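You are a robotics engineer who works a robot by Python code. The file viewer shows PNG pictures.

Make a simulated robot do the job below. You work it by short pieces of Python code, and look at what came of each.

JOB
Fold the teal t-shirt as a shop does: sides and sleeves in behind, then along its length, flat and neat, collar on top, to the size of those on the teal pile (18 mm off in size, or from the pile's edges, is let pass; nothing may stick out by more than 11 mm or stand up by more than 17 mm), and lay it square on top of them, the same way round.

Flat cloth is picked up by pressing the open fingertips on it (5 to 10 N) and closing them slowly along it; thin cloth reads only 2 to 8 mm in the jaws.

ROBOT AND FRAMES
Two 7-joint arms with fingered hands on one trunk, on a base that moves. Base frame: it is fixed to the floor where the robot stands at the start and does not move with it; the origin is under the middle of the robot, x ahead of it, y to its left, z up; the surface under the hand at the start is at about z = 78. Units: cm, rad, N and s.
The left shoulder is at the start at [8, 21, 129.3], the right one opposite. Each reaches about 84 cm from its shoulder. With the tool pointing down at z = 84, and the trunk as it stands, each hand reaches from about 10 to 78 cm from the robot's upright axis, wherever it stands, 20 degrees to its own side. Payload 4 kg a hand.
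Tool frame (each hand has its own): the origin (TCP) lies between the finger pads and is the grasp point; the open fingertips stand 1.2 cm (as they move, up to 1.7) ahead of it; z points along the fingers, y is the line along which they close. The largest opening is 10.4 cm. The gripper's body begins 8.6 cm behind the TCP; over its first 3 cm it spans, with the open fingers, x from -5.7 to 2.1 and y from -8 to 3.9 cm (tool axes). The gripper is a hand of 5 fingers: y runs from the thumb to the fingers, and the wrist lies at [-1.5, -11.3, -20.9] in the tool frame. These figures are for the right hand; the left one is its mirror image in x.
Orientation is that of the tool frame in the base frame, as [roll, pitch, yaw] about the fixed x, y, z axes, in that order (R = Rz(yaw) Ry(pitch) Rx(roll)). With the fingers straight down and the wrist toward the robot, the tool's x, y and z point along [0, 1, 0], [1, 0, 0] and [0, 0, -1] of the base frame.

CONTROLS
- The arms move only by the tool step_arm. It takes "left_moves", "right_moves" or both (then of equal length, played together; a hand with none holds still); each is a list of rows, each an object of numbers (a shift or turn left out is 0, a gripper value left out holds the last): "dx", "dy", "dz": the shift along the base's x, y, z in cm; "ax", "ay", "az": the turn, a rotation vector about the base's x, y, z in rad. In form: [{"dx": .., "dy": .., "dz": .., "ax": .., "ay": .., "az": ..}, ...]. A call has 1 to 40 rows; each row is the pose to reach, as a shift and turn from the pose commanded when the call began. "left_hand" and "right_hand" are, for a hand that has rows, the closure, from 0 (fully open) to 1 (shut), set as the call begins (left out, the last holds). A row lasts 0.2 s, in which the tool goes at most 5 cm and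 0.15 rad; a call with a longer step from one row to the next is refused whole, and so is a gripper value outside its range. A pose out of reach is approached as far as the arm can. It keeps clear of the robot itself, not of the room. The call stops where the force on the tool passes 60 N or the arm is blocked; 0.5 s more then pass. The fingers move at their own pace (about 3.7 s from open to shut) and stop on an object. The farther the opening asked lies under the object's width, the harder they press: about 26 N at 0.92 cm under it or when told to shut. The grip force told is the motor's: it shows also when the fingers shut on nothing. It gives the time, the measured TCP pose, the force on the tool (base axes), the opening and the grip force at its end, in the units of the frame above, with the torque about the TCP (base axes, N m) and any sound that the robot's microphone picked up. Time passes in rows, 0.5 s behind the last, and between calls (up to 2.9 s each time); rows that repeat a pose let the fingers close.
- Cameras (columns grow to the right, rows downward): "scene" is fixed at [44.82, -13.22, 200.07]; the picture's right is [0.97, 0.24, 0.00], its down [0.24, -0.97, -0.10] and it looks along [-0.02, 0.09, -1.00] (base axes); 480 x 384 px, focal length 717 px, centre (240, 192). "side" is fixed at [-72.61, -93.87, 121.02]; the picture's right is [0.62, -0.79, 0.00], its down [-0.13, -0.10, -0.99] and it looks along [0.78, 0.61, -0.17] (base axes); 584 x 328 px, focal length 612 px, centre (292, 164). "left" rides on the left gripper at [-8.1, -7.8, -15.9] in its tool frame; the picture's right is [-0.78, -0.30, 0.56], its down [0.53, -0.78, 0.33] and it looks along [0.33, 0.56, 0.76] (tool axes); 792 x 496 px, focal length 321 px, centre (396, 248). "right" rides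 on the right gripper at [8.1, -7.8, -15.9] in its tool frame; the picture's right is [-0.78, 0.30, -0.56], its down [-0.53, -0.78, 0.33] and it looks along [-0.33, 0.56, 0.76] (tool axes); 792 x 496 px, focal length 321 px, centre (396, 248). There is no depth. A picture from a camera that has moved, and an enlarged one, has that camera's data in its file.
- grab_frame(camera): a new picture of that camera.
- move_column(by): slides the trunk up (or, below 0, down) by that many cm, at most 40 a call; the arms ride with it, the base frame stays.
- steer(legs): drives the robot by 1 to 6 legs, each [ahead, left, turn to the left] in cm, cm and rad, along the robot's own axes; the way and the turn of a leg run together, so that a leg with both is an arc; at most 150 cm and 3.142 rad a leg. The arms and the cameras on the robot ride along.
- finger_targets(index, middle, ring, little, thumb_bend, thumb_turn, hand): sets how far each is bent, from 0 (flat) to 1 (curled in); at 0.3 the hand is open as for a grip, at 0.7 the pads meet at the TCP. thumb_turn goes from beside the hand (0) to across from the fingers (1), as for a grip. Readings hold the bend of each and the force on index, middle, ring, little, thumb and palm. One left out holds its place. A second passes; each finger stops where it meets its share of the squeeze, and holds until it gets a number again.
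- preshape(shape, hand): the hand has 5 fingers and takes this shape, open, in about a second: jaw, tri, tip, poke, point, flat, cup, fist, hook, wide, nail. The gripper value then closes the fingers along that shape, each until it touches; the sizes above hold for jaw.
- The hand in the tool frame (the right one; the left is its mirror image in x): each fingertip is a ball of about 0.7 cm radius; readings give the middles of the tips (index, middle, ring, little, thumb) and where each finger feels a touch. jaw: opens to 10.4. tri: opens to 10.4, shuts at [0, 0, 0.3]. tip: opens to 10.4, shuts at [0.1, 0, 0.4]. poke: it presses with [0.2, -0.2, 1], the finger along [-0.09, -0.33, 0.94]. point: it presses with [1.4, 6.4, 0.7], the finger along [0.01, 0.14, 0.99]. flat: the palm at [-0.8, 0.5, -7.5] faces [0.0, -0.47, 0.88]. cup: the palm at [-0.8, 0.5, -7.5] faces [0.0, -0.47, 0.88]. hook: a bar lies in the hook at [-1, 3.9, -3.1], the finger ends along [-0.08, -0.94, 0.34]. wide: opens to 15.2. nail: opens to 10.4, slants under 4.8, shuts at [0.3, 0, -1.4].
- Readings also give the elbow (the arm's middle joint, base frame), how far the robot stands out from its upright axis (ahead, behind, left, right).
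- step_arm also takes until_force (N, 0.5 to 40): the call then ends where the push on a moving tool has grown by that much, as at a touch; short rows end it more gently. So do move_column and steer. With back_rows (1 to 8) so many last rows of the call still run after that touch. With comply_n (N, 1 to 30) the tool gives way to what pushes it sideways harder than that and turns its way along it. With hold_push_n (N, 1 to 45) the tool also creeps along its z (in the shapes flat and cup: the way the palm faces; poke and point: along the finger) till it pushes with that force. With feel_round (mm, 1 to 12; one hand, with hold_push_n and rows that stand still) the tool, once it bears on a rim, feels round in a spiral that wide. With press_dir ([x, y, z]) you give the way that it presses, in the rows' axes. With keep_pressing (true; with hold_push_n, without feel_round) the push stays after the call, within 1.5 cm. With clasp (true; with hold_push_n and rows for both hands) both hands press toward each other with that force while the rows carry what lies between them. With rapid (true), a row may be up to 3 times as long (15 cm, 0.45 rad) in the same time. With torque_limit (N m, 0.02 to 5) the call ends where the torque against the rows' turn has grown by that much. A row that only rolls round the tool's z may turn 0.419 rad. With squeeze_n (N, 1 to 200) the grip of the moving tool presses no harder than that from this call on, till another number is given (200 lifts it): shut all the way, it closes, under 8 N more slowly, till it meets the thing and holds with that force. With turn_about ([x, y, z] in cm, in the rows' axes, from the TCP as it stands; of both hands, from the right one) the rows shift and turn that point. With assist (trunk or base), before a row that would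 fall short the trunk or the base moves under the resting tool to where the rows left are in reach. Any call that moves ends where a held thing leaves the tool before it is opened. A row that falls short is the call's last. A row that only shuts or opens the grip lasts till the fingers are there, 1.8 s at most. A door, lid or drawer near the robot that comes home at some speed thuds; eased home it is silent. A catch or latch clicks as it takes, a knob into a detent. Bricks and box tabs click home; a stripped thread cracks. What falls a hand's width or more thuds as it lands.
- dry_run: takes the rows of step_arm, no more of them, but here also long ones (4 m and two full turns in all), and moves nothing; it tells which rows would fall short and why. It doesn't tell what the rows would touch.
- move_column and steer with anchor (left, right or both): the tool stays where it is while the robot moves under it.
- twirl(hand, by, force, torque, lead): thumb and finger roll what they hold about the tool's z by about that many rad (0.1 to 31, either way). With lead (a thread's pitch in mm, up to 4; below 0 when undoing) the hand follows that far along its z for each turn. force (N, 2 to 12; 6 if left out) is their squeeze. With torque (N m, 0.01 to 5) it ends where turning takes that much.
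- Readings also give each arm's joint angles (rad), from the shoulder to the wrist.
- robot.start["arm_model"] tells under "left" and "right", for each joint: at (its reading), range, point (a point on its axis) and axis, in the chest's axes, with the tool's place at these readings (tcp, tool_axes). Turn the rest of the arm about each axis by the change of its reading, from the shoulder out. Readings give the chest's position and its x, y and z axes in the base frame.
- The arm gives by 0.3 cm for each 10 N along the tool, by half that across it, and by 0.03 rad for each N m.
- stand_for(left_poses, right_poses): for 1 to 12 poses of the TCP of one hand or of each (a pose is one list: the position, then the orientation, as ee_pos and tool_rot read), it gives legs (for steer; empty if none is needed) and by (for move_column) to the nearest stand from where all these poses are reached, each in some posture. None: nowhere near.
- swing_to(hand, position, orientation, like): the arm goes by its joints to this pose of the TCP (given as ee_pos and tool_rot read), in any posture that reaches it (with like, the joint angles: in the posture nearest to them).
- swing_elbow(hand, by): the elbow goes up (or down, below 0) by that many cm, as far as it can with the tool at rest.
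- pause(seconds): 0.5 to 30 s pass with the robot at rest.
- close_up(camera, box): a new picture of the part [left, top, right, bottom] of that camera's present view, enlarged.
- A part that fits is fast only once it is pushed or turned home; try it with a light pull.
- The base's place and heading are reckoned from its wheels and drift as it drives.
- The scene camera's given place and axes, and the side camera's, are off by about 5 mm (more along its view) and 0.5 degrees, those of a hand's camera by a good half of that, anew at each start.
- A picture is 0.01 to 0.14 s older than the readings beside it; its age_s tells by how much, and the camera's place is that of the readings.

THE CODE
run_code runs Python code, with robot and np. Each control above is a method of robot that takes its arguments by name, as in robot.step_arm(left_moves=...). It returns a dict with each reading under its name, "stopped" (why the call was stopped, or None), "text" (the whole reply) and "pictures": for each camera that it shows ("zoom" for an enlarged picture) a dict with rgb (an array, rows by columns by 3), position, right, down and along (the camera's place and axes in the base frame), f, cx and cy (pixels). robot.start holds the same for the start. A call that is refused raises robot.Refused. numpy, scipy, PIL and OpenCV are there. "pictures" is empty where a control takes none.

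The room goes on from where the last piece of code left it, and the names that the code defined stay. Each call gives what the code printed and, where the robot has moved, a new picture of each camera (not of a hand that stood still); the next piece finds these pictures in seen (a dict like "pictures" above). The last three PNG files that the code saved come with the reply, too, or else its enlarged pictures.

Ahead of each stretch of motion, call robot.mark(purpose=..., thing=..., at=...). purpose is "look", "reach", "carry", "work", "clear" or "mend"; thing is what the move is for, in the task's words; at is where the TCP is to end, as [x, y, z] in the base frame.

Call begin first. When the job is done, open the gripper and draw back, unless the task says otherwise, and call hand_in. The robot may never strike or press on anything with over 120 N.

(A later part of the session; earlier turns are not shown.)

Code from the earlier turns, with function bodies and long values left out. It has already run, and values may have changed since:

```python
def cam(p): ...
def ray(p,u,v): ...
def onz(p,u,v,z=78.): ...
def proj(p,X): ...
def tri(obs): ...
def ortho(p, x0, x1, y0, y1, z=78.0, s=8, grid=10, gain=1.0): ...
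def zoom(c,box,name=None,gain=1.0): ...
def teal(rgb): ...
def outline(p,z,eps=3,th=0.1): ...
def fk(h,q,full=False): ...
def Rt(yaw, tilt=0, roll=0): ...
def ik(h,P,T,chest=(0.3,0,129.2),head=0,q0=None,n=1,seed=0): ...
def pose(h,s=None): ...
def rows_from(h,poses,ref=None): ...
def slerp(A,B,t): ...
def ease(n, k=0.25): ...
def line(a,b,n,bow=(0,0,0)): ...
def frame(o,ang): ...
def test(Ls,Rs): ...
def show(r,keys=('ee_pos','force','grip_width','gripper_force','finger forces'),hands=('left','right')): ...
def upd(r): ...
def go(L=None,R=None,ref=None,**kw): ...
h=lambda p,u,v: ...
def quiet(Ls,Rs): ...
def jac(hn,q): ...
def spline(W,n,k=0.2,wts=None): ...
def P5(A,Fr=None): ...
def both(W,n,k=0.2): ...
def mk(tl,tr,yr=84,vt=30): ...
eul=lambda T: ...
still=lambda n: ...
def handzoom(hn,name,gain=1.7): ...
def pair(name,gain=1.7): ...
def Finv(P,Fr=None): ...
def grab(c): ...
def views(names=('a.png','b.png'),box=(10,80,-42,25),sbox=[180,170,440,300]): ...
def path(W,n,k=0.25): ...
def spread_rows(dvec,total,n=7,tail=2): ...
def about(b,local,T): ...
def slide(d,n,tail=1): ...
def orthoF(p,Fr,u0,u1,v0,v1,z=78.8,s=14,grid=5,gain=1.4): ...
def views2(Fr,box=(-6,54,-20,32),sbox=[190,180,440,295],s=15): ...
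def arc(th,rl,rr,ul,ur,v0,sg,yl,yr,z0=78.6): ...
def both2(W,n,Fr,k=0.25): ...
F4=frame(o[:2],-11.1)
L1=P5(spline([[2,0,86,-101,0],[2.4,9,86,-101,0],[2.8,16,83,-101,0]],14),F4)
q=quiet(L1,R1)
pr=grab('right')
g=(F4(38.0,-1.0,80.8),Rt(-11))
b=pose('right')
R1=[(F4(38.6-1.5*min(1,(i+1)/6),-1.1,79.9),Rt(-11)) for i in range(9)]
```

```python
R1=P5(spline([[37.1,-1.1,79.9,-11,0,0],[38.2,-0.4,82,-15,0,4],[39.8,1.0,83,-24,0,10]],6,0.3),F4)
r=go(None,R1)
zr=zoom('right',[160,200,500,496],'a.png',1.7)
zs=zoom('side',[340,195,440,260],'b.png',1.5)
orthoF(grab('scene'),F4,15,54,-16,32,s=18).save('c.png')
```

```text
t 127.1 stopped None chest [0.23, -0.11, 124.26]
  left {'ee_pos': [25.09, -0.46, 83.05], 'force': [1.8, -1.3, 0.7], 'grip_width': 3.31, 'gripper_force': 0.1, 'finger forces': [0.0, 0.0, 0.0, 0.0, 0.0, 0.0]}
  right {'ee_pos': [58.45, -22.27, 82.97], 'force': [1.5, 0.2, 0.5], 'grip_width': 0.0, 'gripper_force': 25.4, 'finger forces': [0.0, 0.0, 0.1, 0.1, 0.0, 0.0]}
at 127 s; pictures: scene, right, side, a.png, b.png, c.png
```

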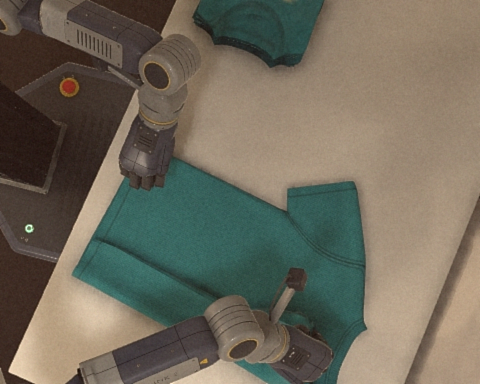

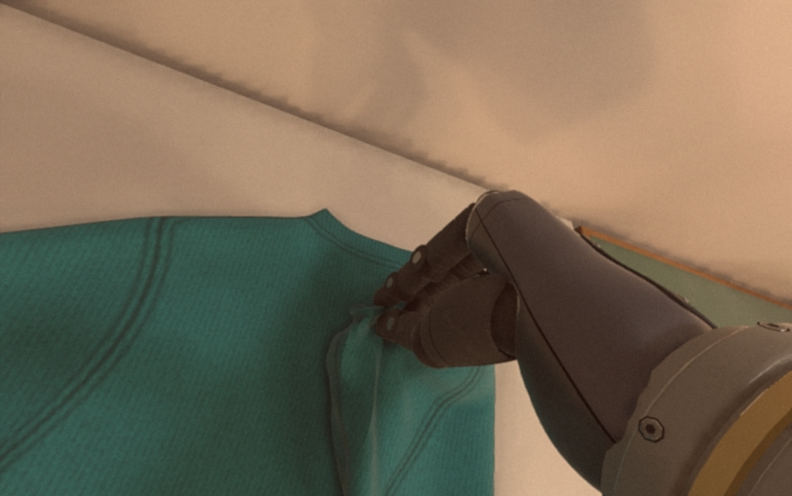

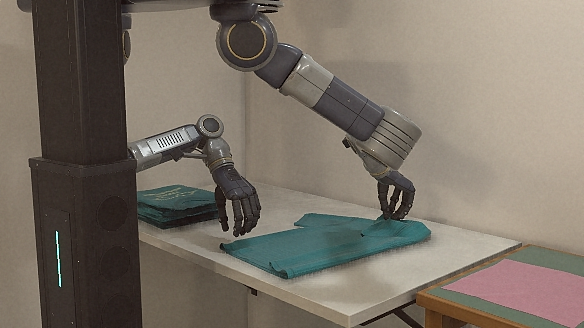

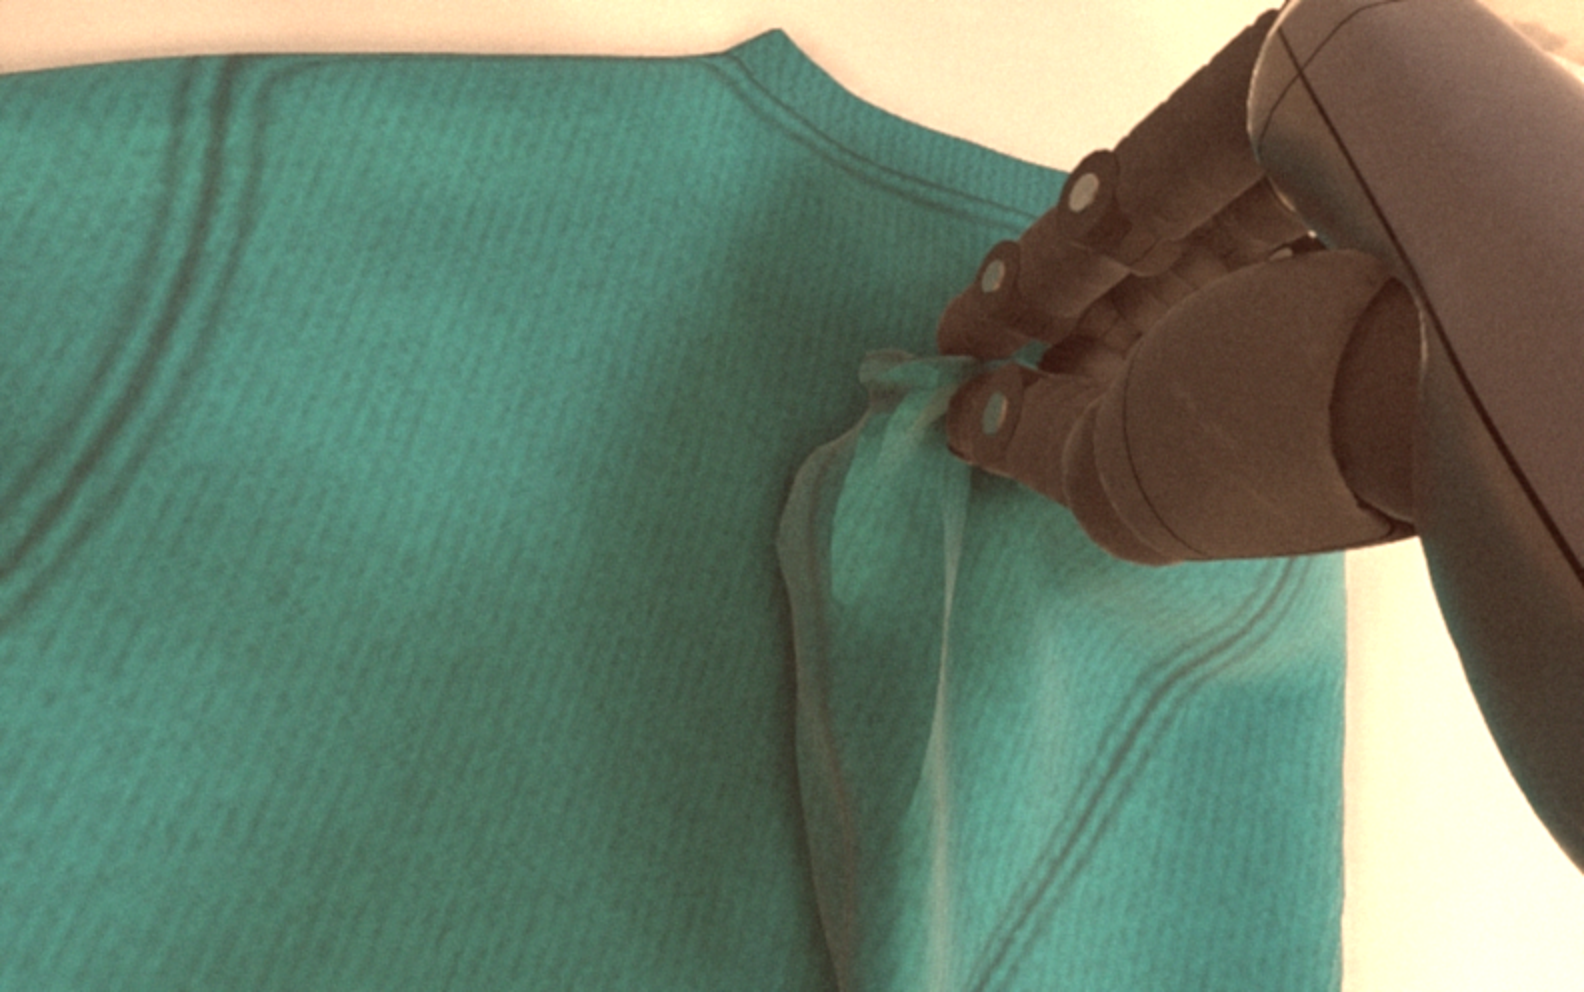

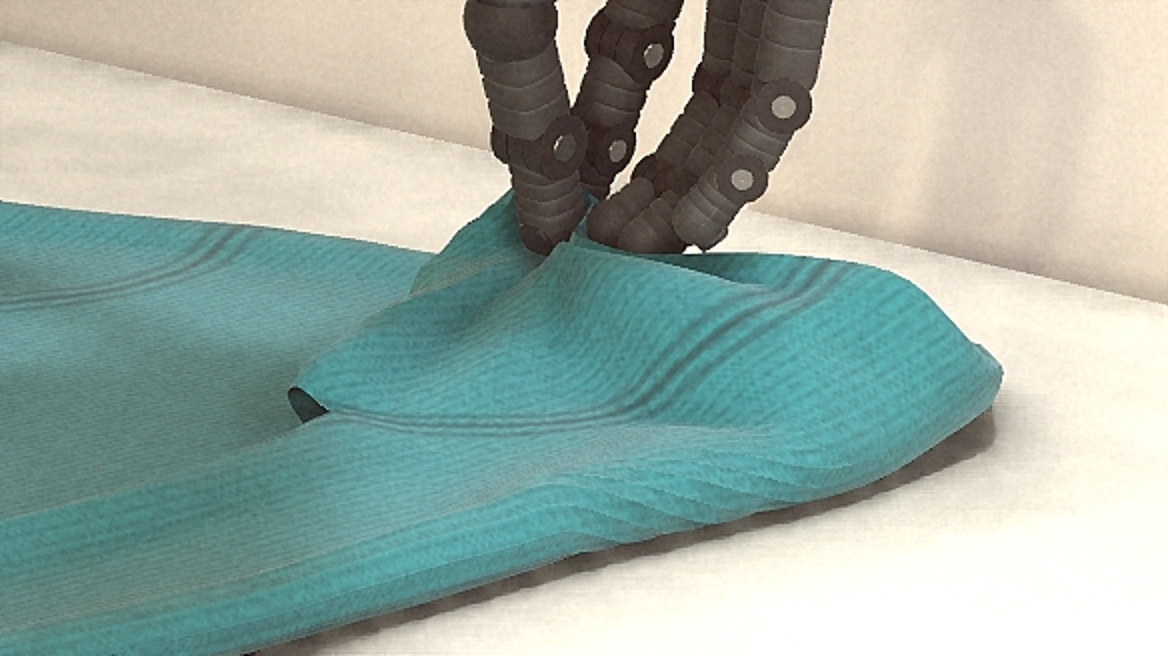

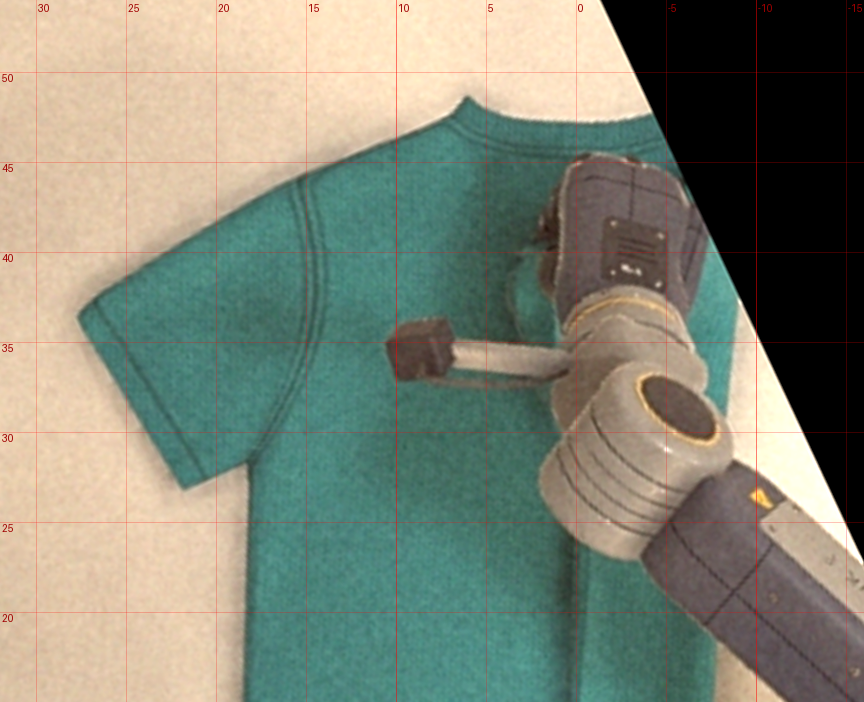

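```python
p=views2(F4,box=(-6,54,-22,32),sbox=[240,200,440,295],s=15)
zl=zoom('left',[240,70,480,230],'c.png',1.5)
```

```text
at 127 s; pictures: a.png, b.png, c.png
```

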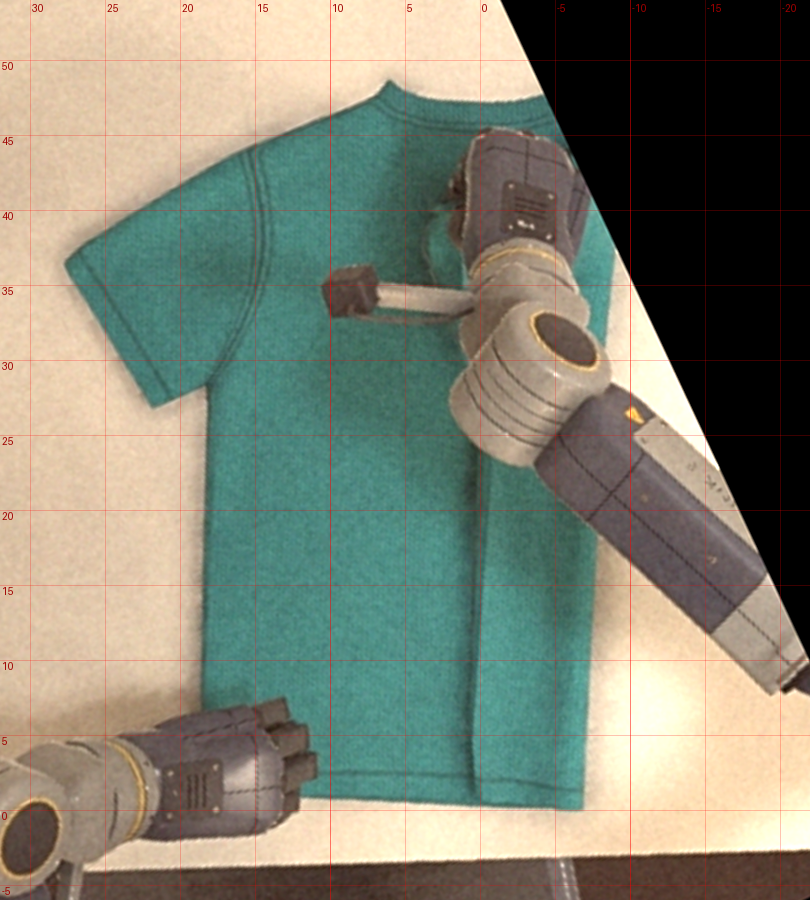

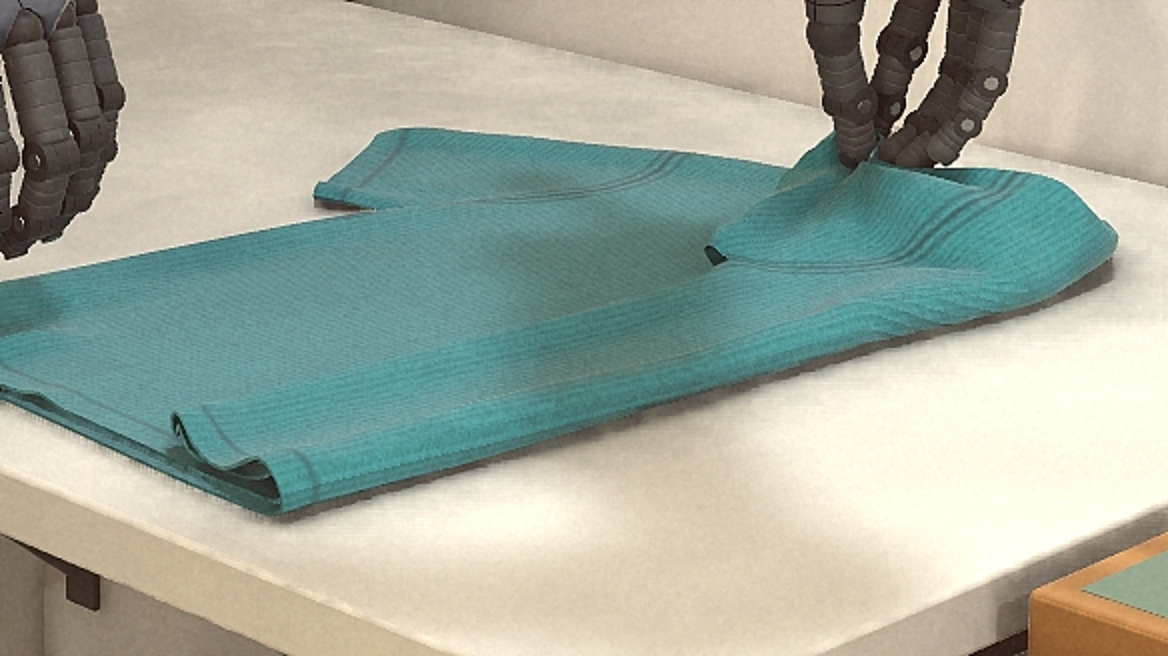

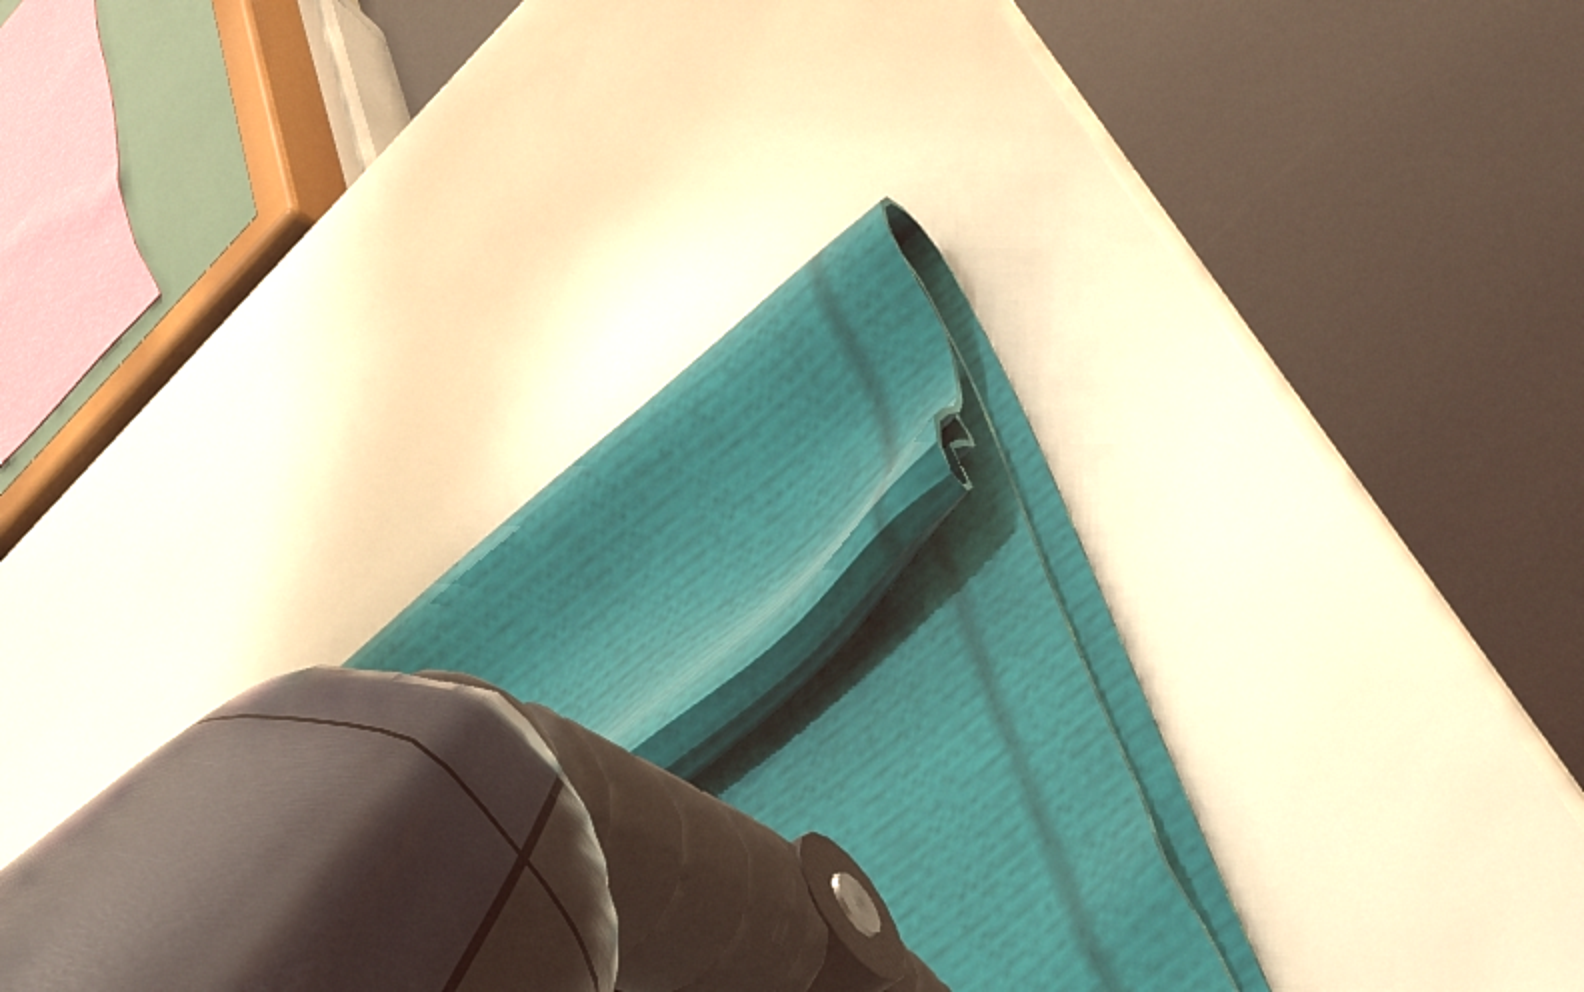

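```python
R1=P5(spline([[39.8,1.0,83,-24,0,10],[39.3,-1.4,83,-22,0,10]],5,0.3),F4)
r=go(None,R1)
p=views2(F4,box=(-6,54,-22,32),sbox=[240,200,440,295],s=15)
```

```text
t 128.8 stopped None chest [0.23, -0.11, 124.26]
  left {'ee_pos': [25.09, -0.46, 83.04], 'force': [1.8, -1.2, 0.7], 'grip_width': 3.31, 'gripper_force': 0.0, 'finger forces': [0.0, 0.1, 0.1, 0.1, 0.0, 0.0]}
  right {'ee_pos': [57.5, -24.51, 82.99], 'force': [2.6, 0.7, -0.1], 'grip_width': 0.0, 'gripper_force': 25.9, 'finger forces': [0.0, 0.0, 0.0, 0.1, 0.1, 0.0]}
at 129 s; pictures: scene, right, side, a.png, b.png
```

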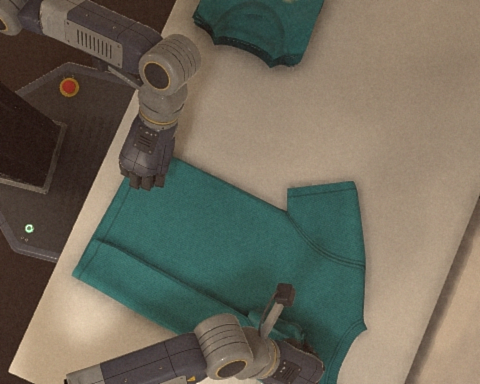

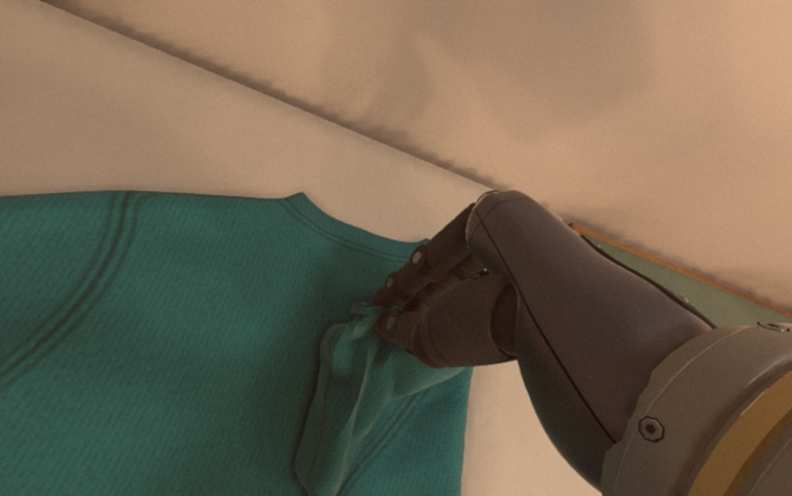

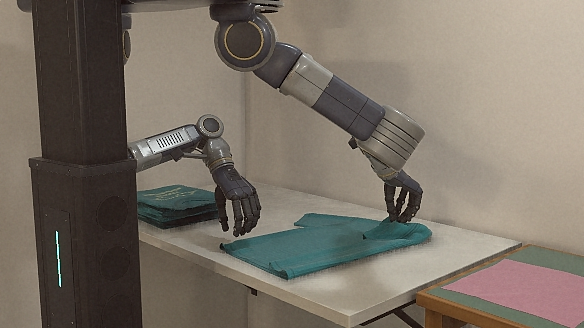

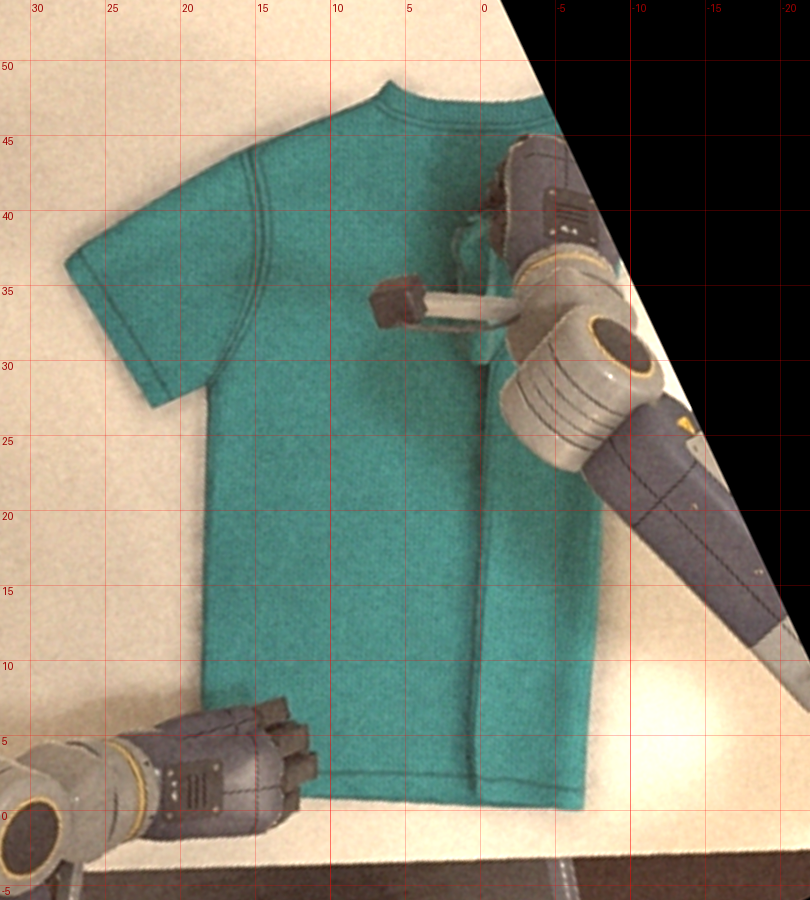

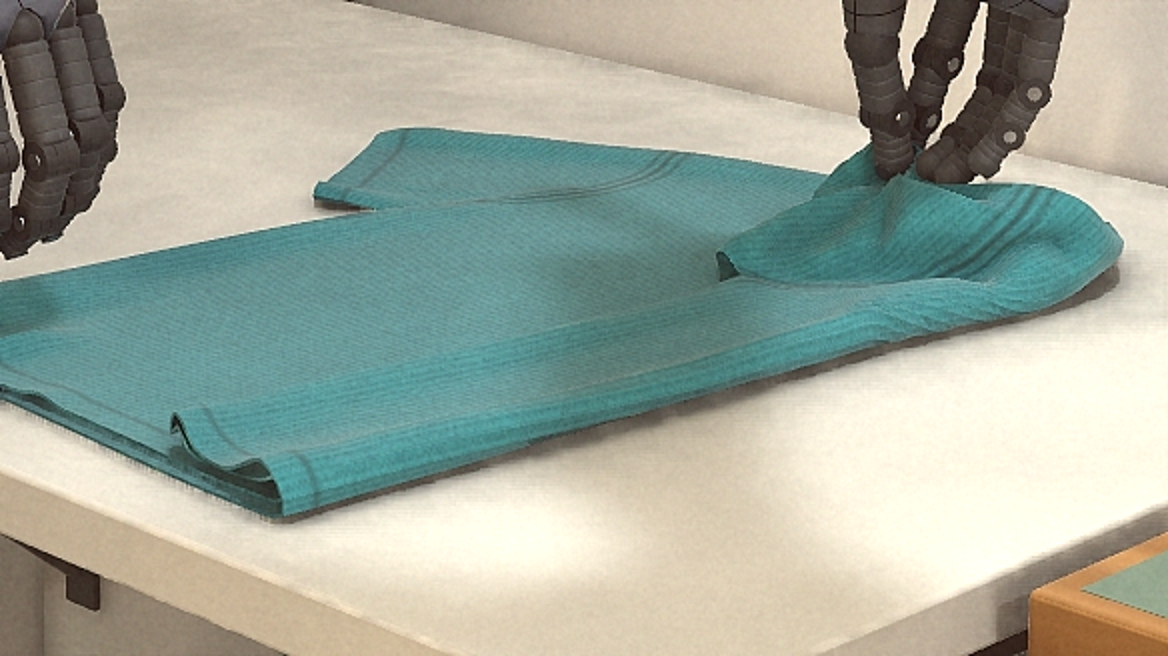

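```python
robot.mark(purpose='mend',thing='teal t-shirt: hem corner of the first side',at=F4(2.2,-0.9,80).tolist())
L1=P5(spline([[2.8,16,83,-101,0],[2.5,7,84.5,-101,0],[2.2,-0.2,83.5,-101,0],[2.2,-0.9,81.8,-101,0]],9,0.25),F4)
print(quiet(L1,None))
r=go(L1,None)
pl=grab('left');orthoF(pl,F4,-4,16,-12,8,z=80.0,s=36,grid=1,gain=1.4).save('a.png')
zs=zoom('side',[240,225,340,290],'b.png',1.5)
```

```text
every row is in reach
t 131.1 stopped None chest [0.23, -0.16, 124.28]
  left {'ee_pos': [21.22, -16.91, 81.75], 'force': [-0.1, 0.0, -0.6], 'grip_width': 3.31, 'gripper_force': 0.1, 'finger forces': [0.0, 0.0, 0.0, 0.0, 0.0, 0.0]}
  right {'ee_pos': [57.52, -24.53, 83.0], 'force': [1.9, 1.4, -0.1], 'grip_width': 0.0, 'gripper_force': 25.5, 'finger forces': [0.1, 0.0, 0.0, 0.0, 0.1, 0.1]}
at 131 s; pictures: scene, left, side, a.png, b.png
```

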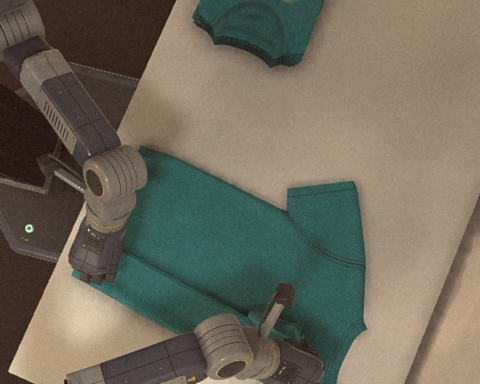

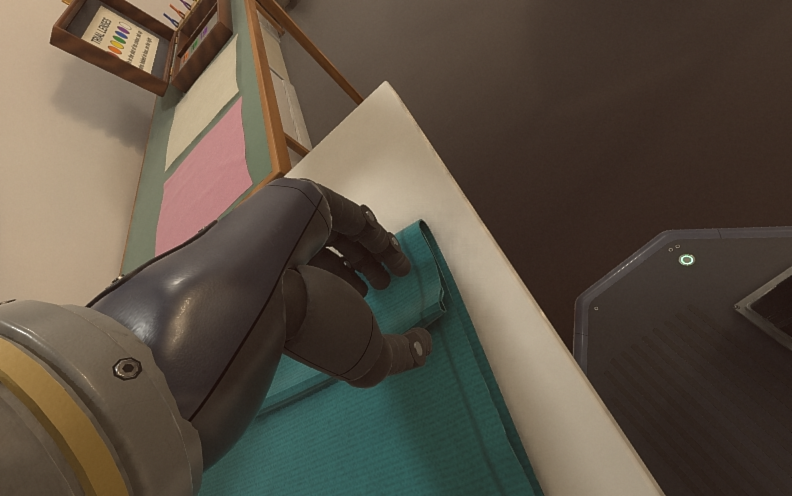

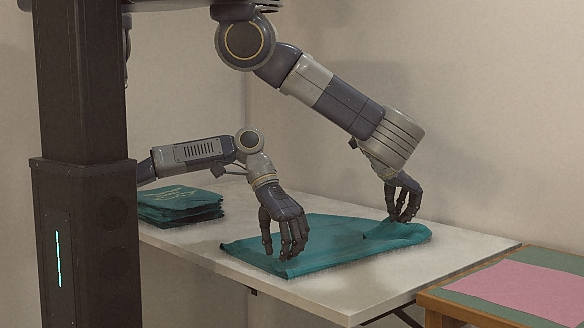

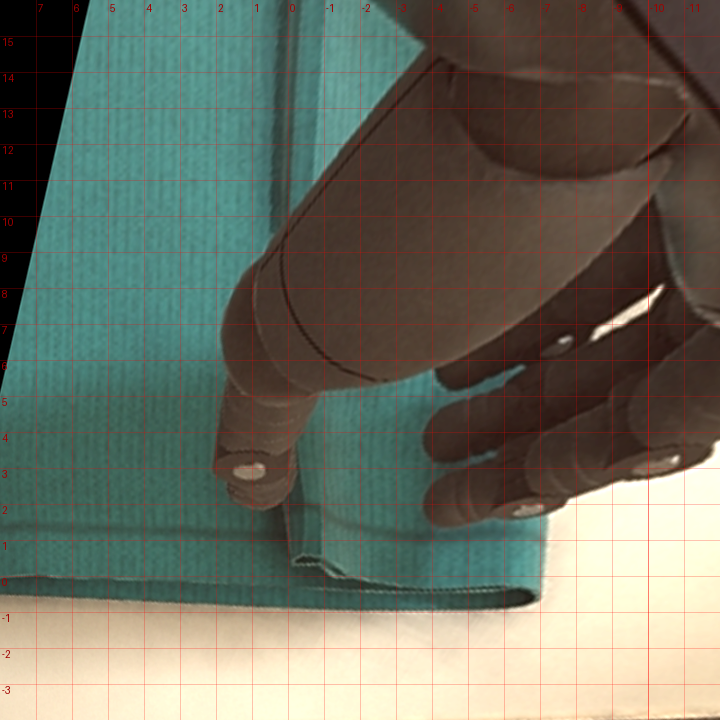

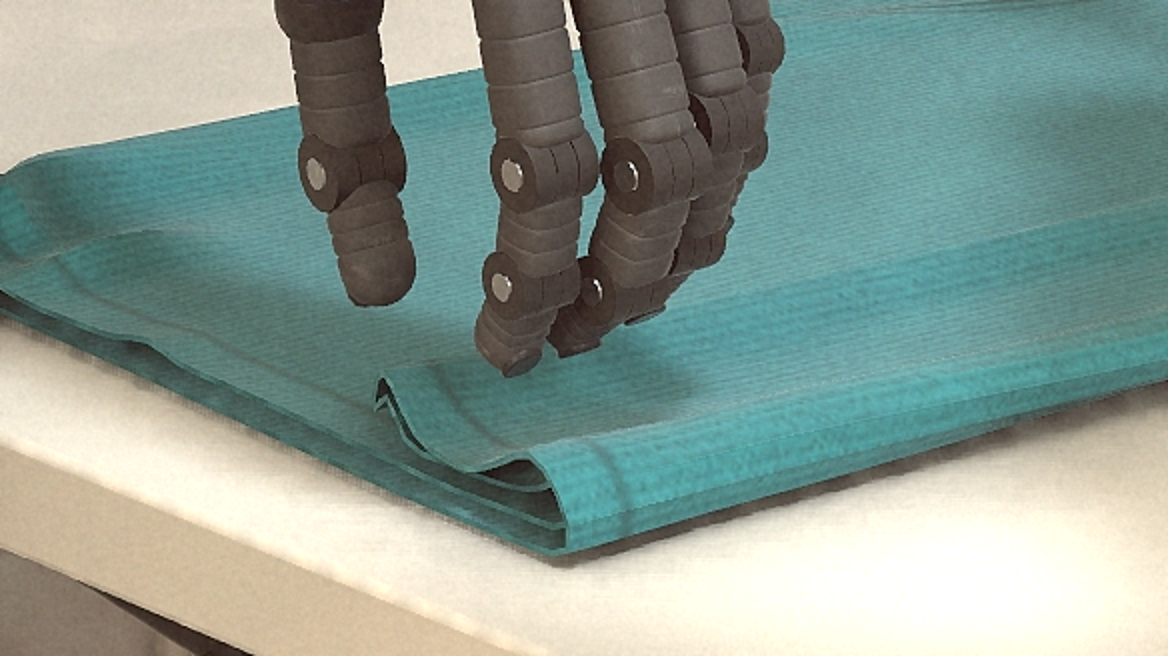

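```python
a=pose('left');g=(F4(2.2,-0.9,80.0),Rt(-101))
r=go(line(a,g,3),None)
r=go([g]*8,None,left_hand=1)
def both3(W,n,Fr,k=0.25):
    W=np.array(W,float);w=np.maximum(np.linalg.norm(np.diff(W[:,:3],axis=0),axis=1),np.linalg.norm(np.diff(W[:,6:9],axis=0),axis=1))
    A=spline(W,n,k,w);return P5(A[:,:6],Fr),P5(A[:,6:],Fr)
W=[[2.2,-0.9,80,-101,0,0, 39.3,-1.4,83,-22,0,10],
   [1.9,-4,82.8,-101,0,0, 39.5,-3.5,85.3,-20,0,8],
   [1.8,-10.5,83.8,-101,0,0, 39.6,-9,87.3,-16,0,0],
   [1.8,-12.5,82.9,-101,0,0, 39.6,-11.5,87.3,-14,0,-5]]
L1,R1=both3(W,9,F4)
W=[W[-1],[1.8,-10,83.2,-101,0,0, 39.6,-6.5,86.8,-18,0,3],[1.8,-7.6,82.3,-101,0,0, 39.6,-1.6,82.8,-22,0,10]]
L2,R2=both3(W,7,F4)
q=quiet(L1+L2,R1+R2);print(q)
robot.mark(purpose='mend',thing='teal t-shirt: re-lay the first side and sleeve',at=R2[-1][0].tolist())
r=go(L1+L2,R1+R2)
p=views2(F4,box=(-6,54,-22,32),sbox=[240,200,440,295],s=15)
orthoF(grab('left'),F4,-5,20,-14,20,z=78.8,s=24,grid=2).save('c.png')
```

```text
t 132.0 stopped None chest [0.22, -0.16, 124.28]
  left {'ee_pos': [21.19, -16.86, 80.03], 'force': [-0.2, 0.3, -0.2], 'grip_width': 3.31, 'gripper_force': 0.1, 'finger forces': [0.0, 0.1, 0.0, 0.0, 0.1, 0.1]}
  right {'ee_pos': [57.51, -24.53, 83.01], 'force': [1.9, 1.3, -0.1], 'grip_width': 0.0, 'gripper_force': 25.7, 'finger forces': [0.0, 0.0, 0.1, 0.0, 0.0, 0.0]}
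t 134.0 stopped None chest [0.22, -0.16, 124.28]
  left {'ee_pos': [21.21, -16.98, 79.99], 'force': [-0.3, -0.1, 0.3], 'grip_width': 0.0, 'gripper_force': 25.9, 'finger forces': [0.0, 0.0, 0.1, 0.0, 0.1, 0.1]}
  right {'ee_pos': [57.52, -24.53, 83.0], 'force': [1.8, 1.4, -0.4], 'grip_width': 0.0, 'gripper_force': 26.3, 'finger forces': [0.0, 0.0, 0.1, 0.0, 0.0, 0.1]}
every row is in reach
t 138.4 stopped None chest [0.21, -0.19, 124.21]
  left {'ee_pos': [19.58, -23.32, 82.26], 'force': [0.1, -0.9, 1.8], 'grip_width': 0.0, 'gripper_force': 25.4, 'finger forces': [0.0, 0.1, 0.0, 0.0, 0.0, 0.1]}
  right {'ee_pos': [57.78, -24.73, 82.81], 'force': [1.0, 0.1, 2.0], 'grip_width': 0.0, 'gripper_force': 25.9, 'finger forces': [0.0, 0.0, 0.0, 0.0, 0.1, 0.0]}
at 139 s; pictures: scene, left, side, a.png, b.png, c.png
```

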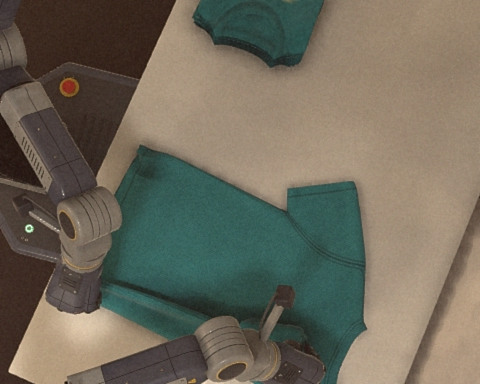

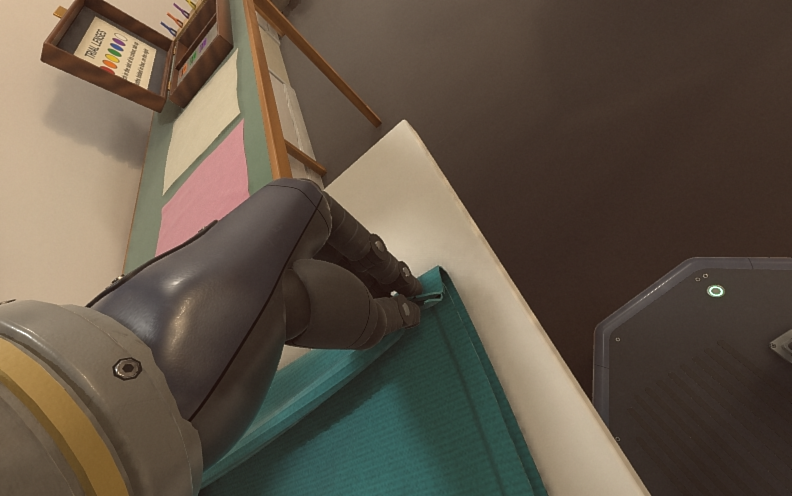

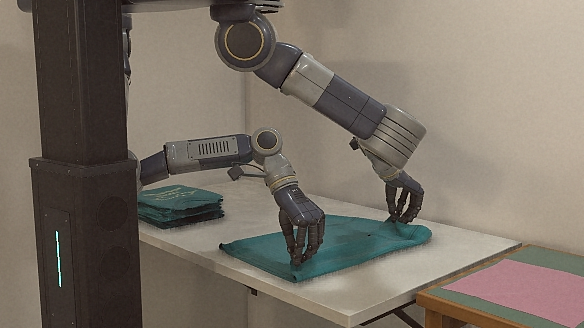

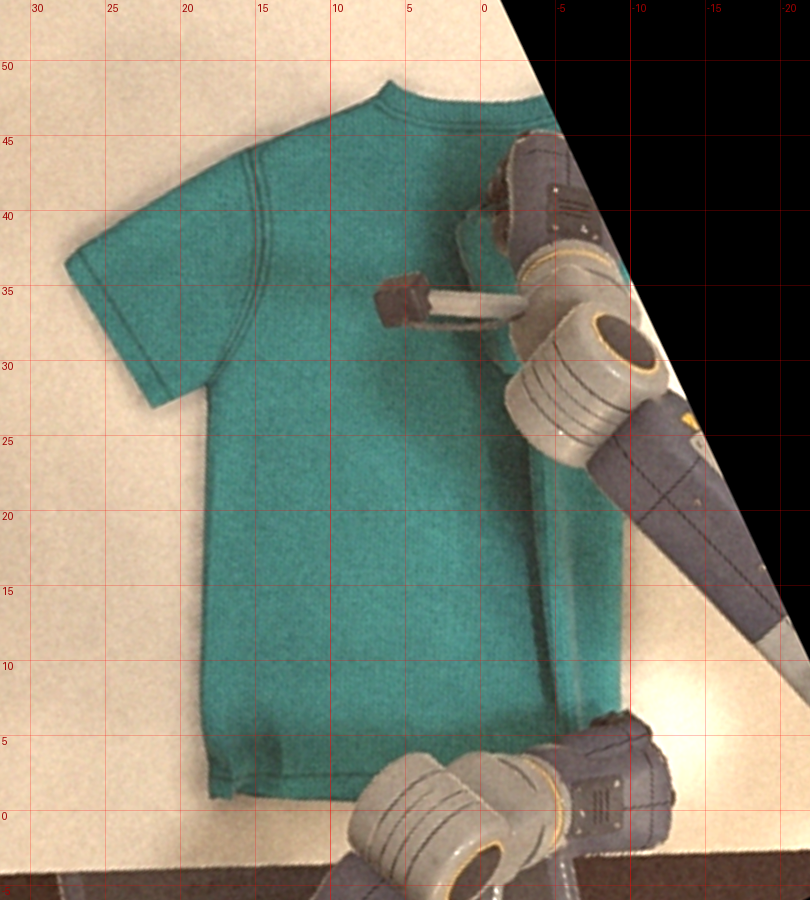

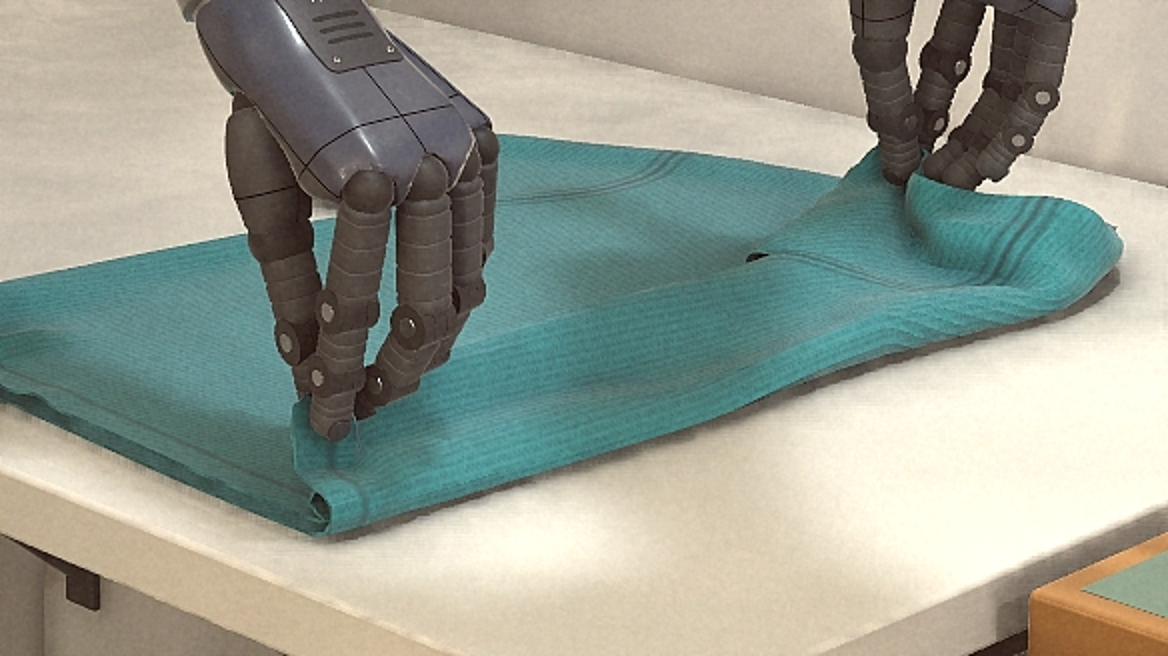

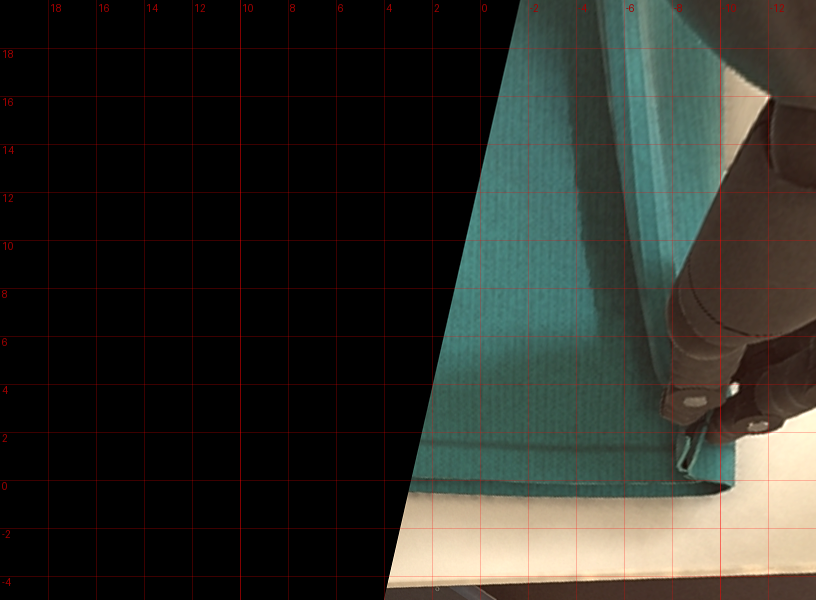

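```python
W=[[1.8,-7.6,82.3,-101,0,0, 39.6,-1.6,82.8,-22,0,10],[1.8,-6.0,81.9,-101,0,0, 39.5,0.0,82.0,-24,0,14]]
L1,R1=both3(W,4,F4,0.3)
r=go(L1,R1)
robot.mark(purpose='clear',thing='teal t-shirt: let the first side drop',at=F4(39.5,6,86).tolist())
W=[W[-1],[1.8,-6.0,81.9,-101,0,0, 39.5,0.05,82.3,-24,0,14],[1.8,-5.9,81.9,-101,0,0, 39.3,3,85,-5,0,10]]
L1=[L1[-1]]*10;R1=[R1[-1]]*5+P5(spline([W[1][6:],W[2][6:]],5,0.3),F4)
r=go(L1,R1,right_hand=0.68)
L1=P5(spline([[1.8,-6,81.9,-101,0],[1.8,-4.6,82,-101,0]],5,0.2),F4)+P5(spline([[1.8,-4.6,82,-101,0],[2,-1,84.5,-101,0],[2.5,9,85.5,-101,0],[2.6,16,82.5,-101,0]],11,0.2),F4)
R1=P5(spline([[39.3,3,85,-5,0,10],[38,14,87,35,0,0],[36,25,83,72,0,0]],16,0.2),F4)
q=quiet(L1,R1);print(q)
if q.startswith('every'):
    robot.mark(purpose='reach',thing='teal t-shirt: second sleeve tip and hem corner',at=R1[-1][0].tolist())
    r=go(L1,R1,left_hand=0.73,right_hand=0.73)
p=views2(F4,box=(-6,54,-22,32),sbox=[240,200,440,295],s=15)
```

```text
t 139.9 stopped None chest [0.22, -0.18, 124.21]
  left {'ee_pos': [19.84, -21.89, 81.89], 'force': [0.3, -0.6, 0.9], 'grip_width': 0.0, 'gripper_force': 26.2, 'finger forces': [0.0, 0.1, 0.0, 0.0, 0.1, 0.0]}
  right {'ee_pos': [58.03, -23.23, 81.98], 'force': [1.6, -0.3, -0.5], 'grip_width': 0.0, 'gripper_force': 26.3, 'finger forces': [0.0, 0.1, 0.0, 0.0, 0.1, 0.0]}
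t 142.7 stopped None chest [0.23, -0.19, 124.23]
  left {'ee_pos': [19.8, -21.82, 81.93], 'force': [-0.3, -0.7, 0.4], 'grip_width': 0.0, 'gripper_force': 25.6, 'finger forces': [0.1, 0.0, 0.0, 0.0, 0.1, 0.0]}
  right {'ee_pos': [58.37, -20.25, 85.03], 'force': [0.7, 1.5, -1.0], 'grip_width': 3.43, 'gripper_force': 0.2, 'finger forces': [0.0, 0.0, 0.0, 0.0, 0.0, 0.1]}
every row is in reach
t 146.7 stopped None chest [0.28, -0.02, 124.2]
  left {'ee_pos': [24.85, -0.32, 82.53], 'force': [-1.5, -0.6, 0.1], 'grip_width': 2.81, 'gripper_force': 0.0, 'finger forces': [0.0, 0.0, 0.1, 0.1, 0.0, 0.0]}
  right {'ee_pos': [59.31, 2.08, 82.99], 'force': [-0.4, -0.6, 0.6], 'grip_width': 2.83, 'gripper_force': 0.0, 'finger forces': [0.0, 0.0, 0.0, 0.0, 0.1, 0.0]}
at 147 s; pictures: scene, right, left, side, a.png, b.png
```

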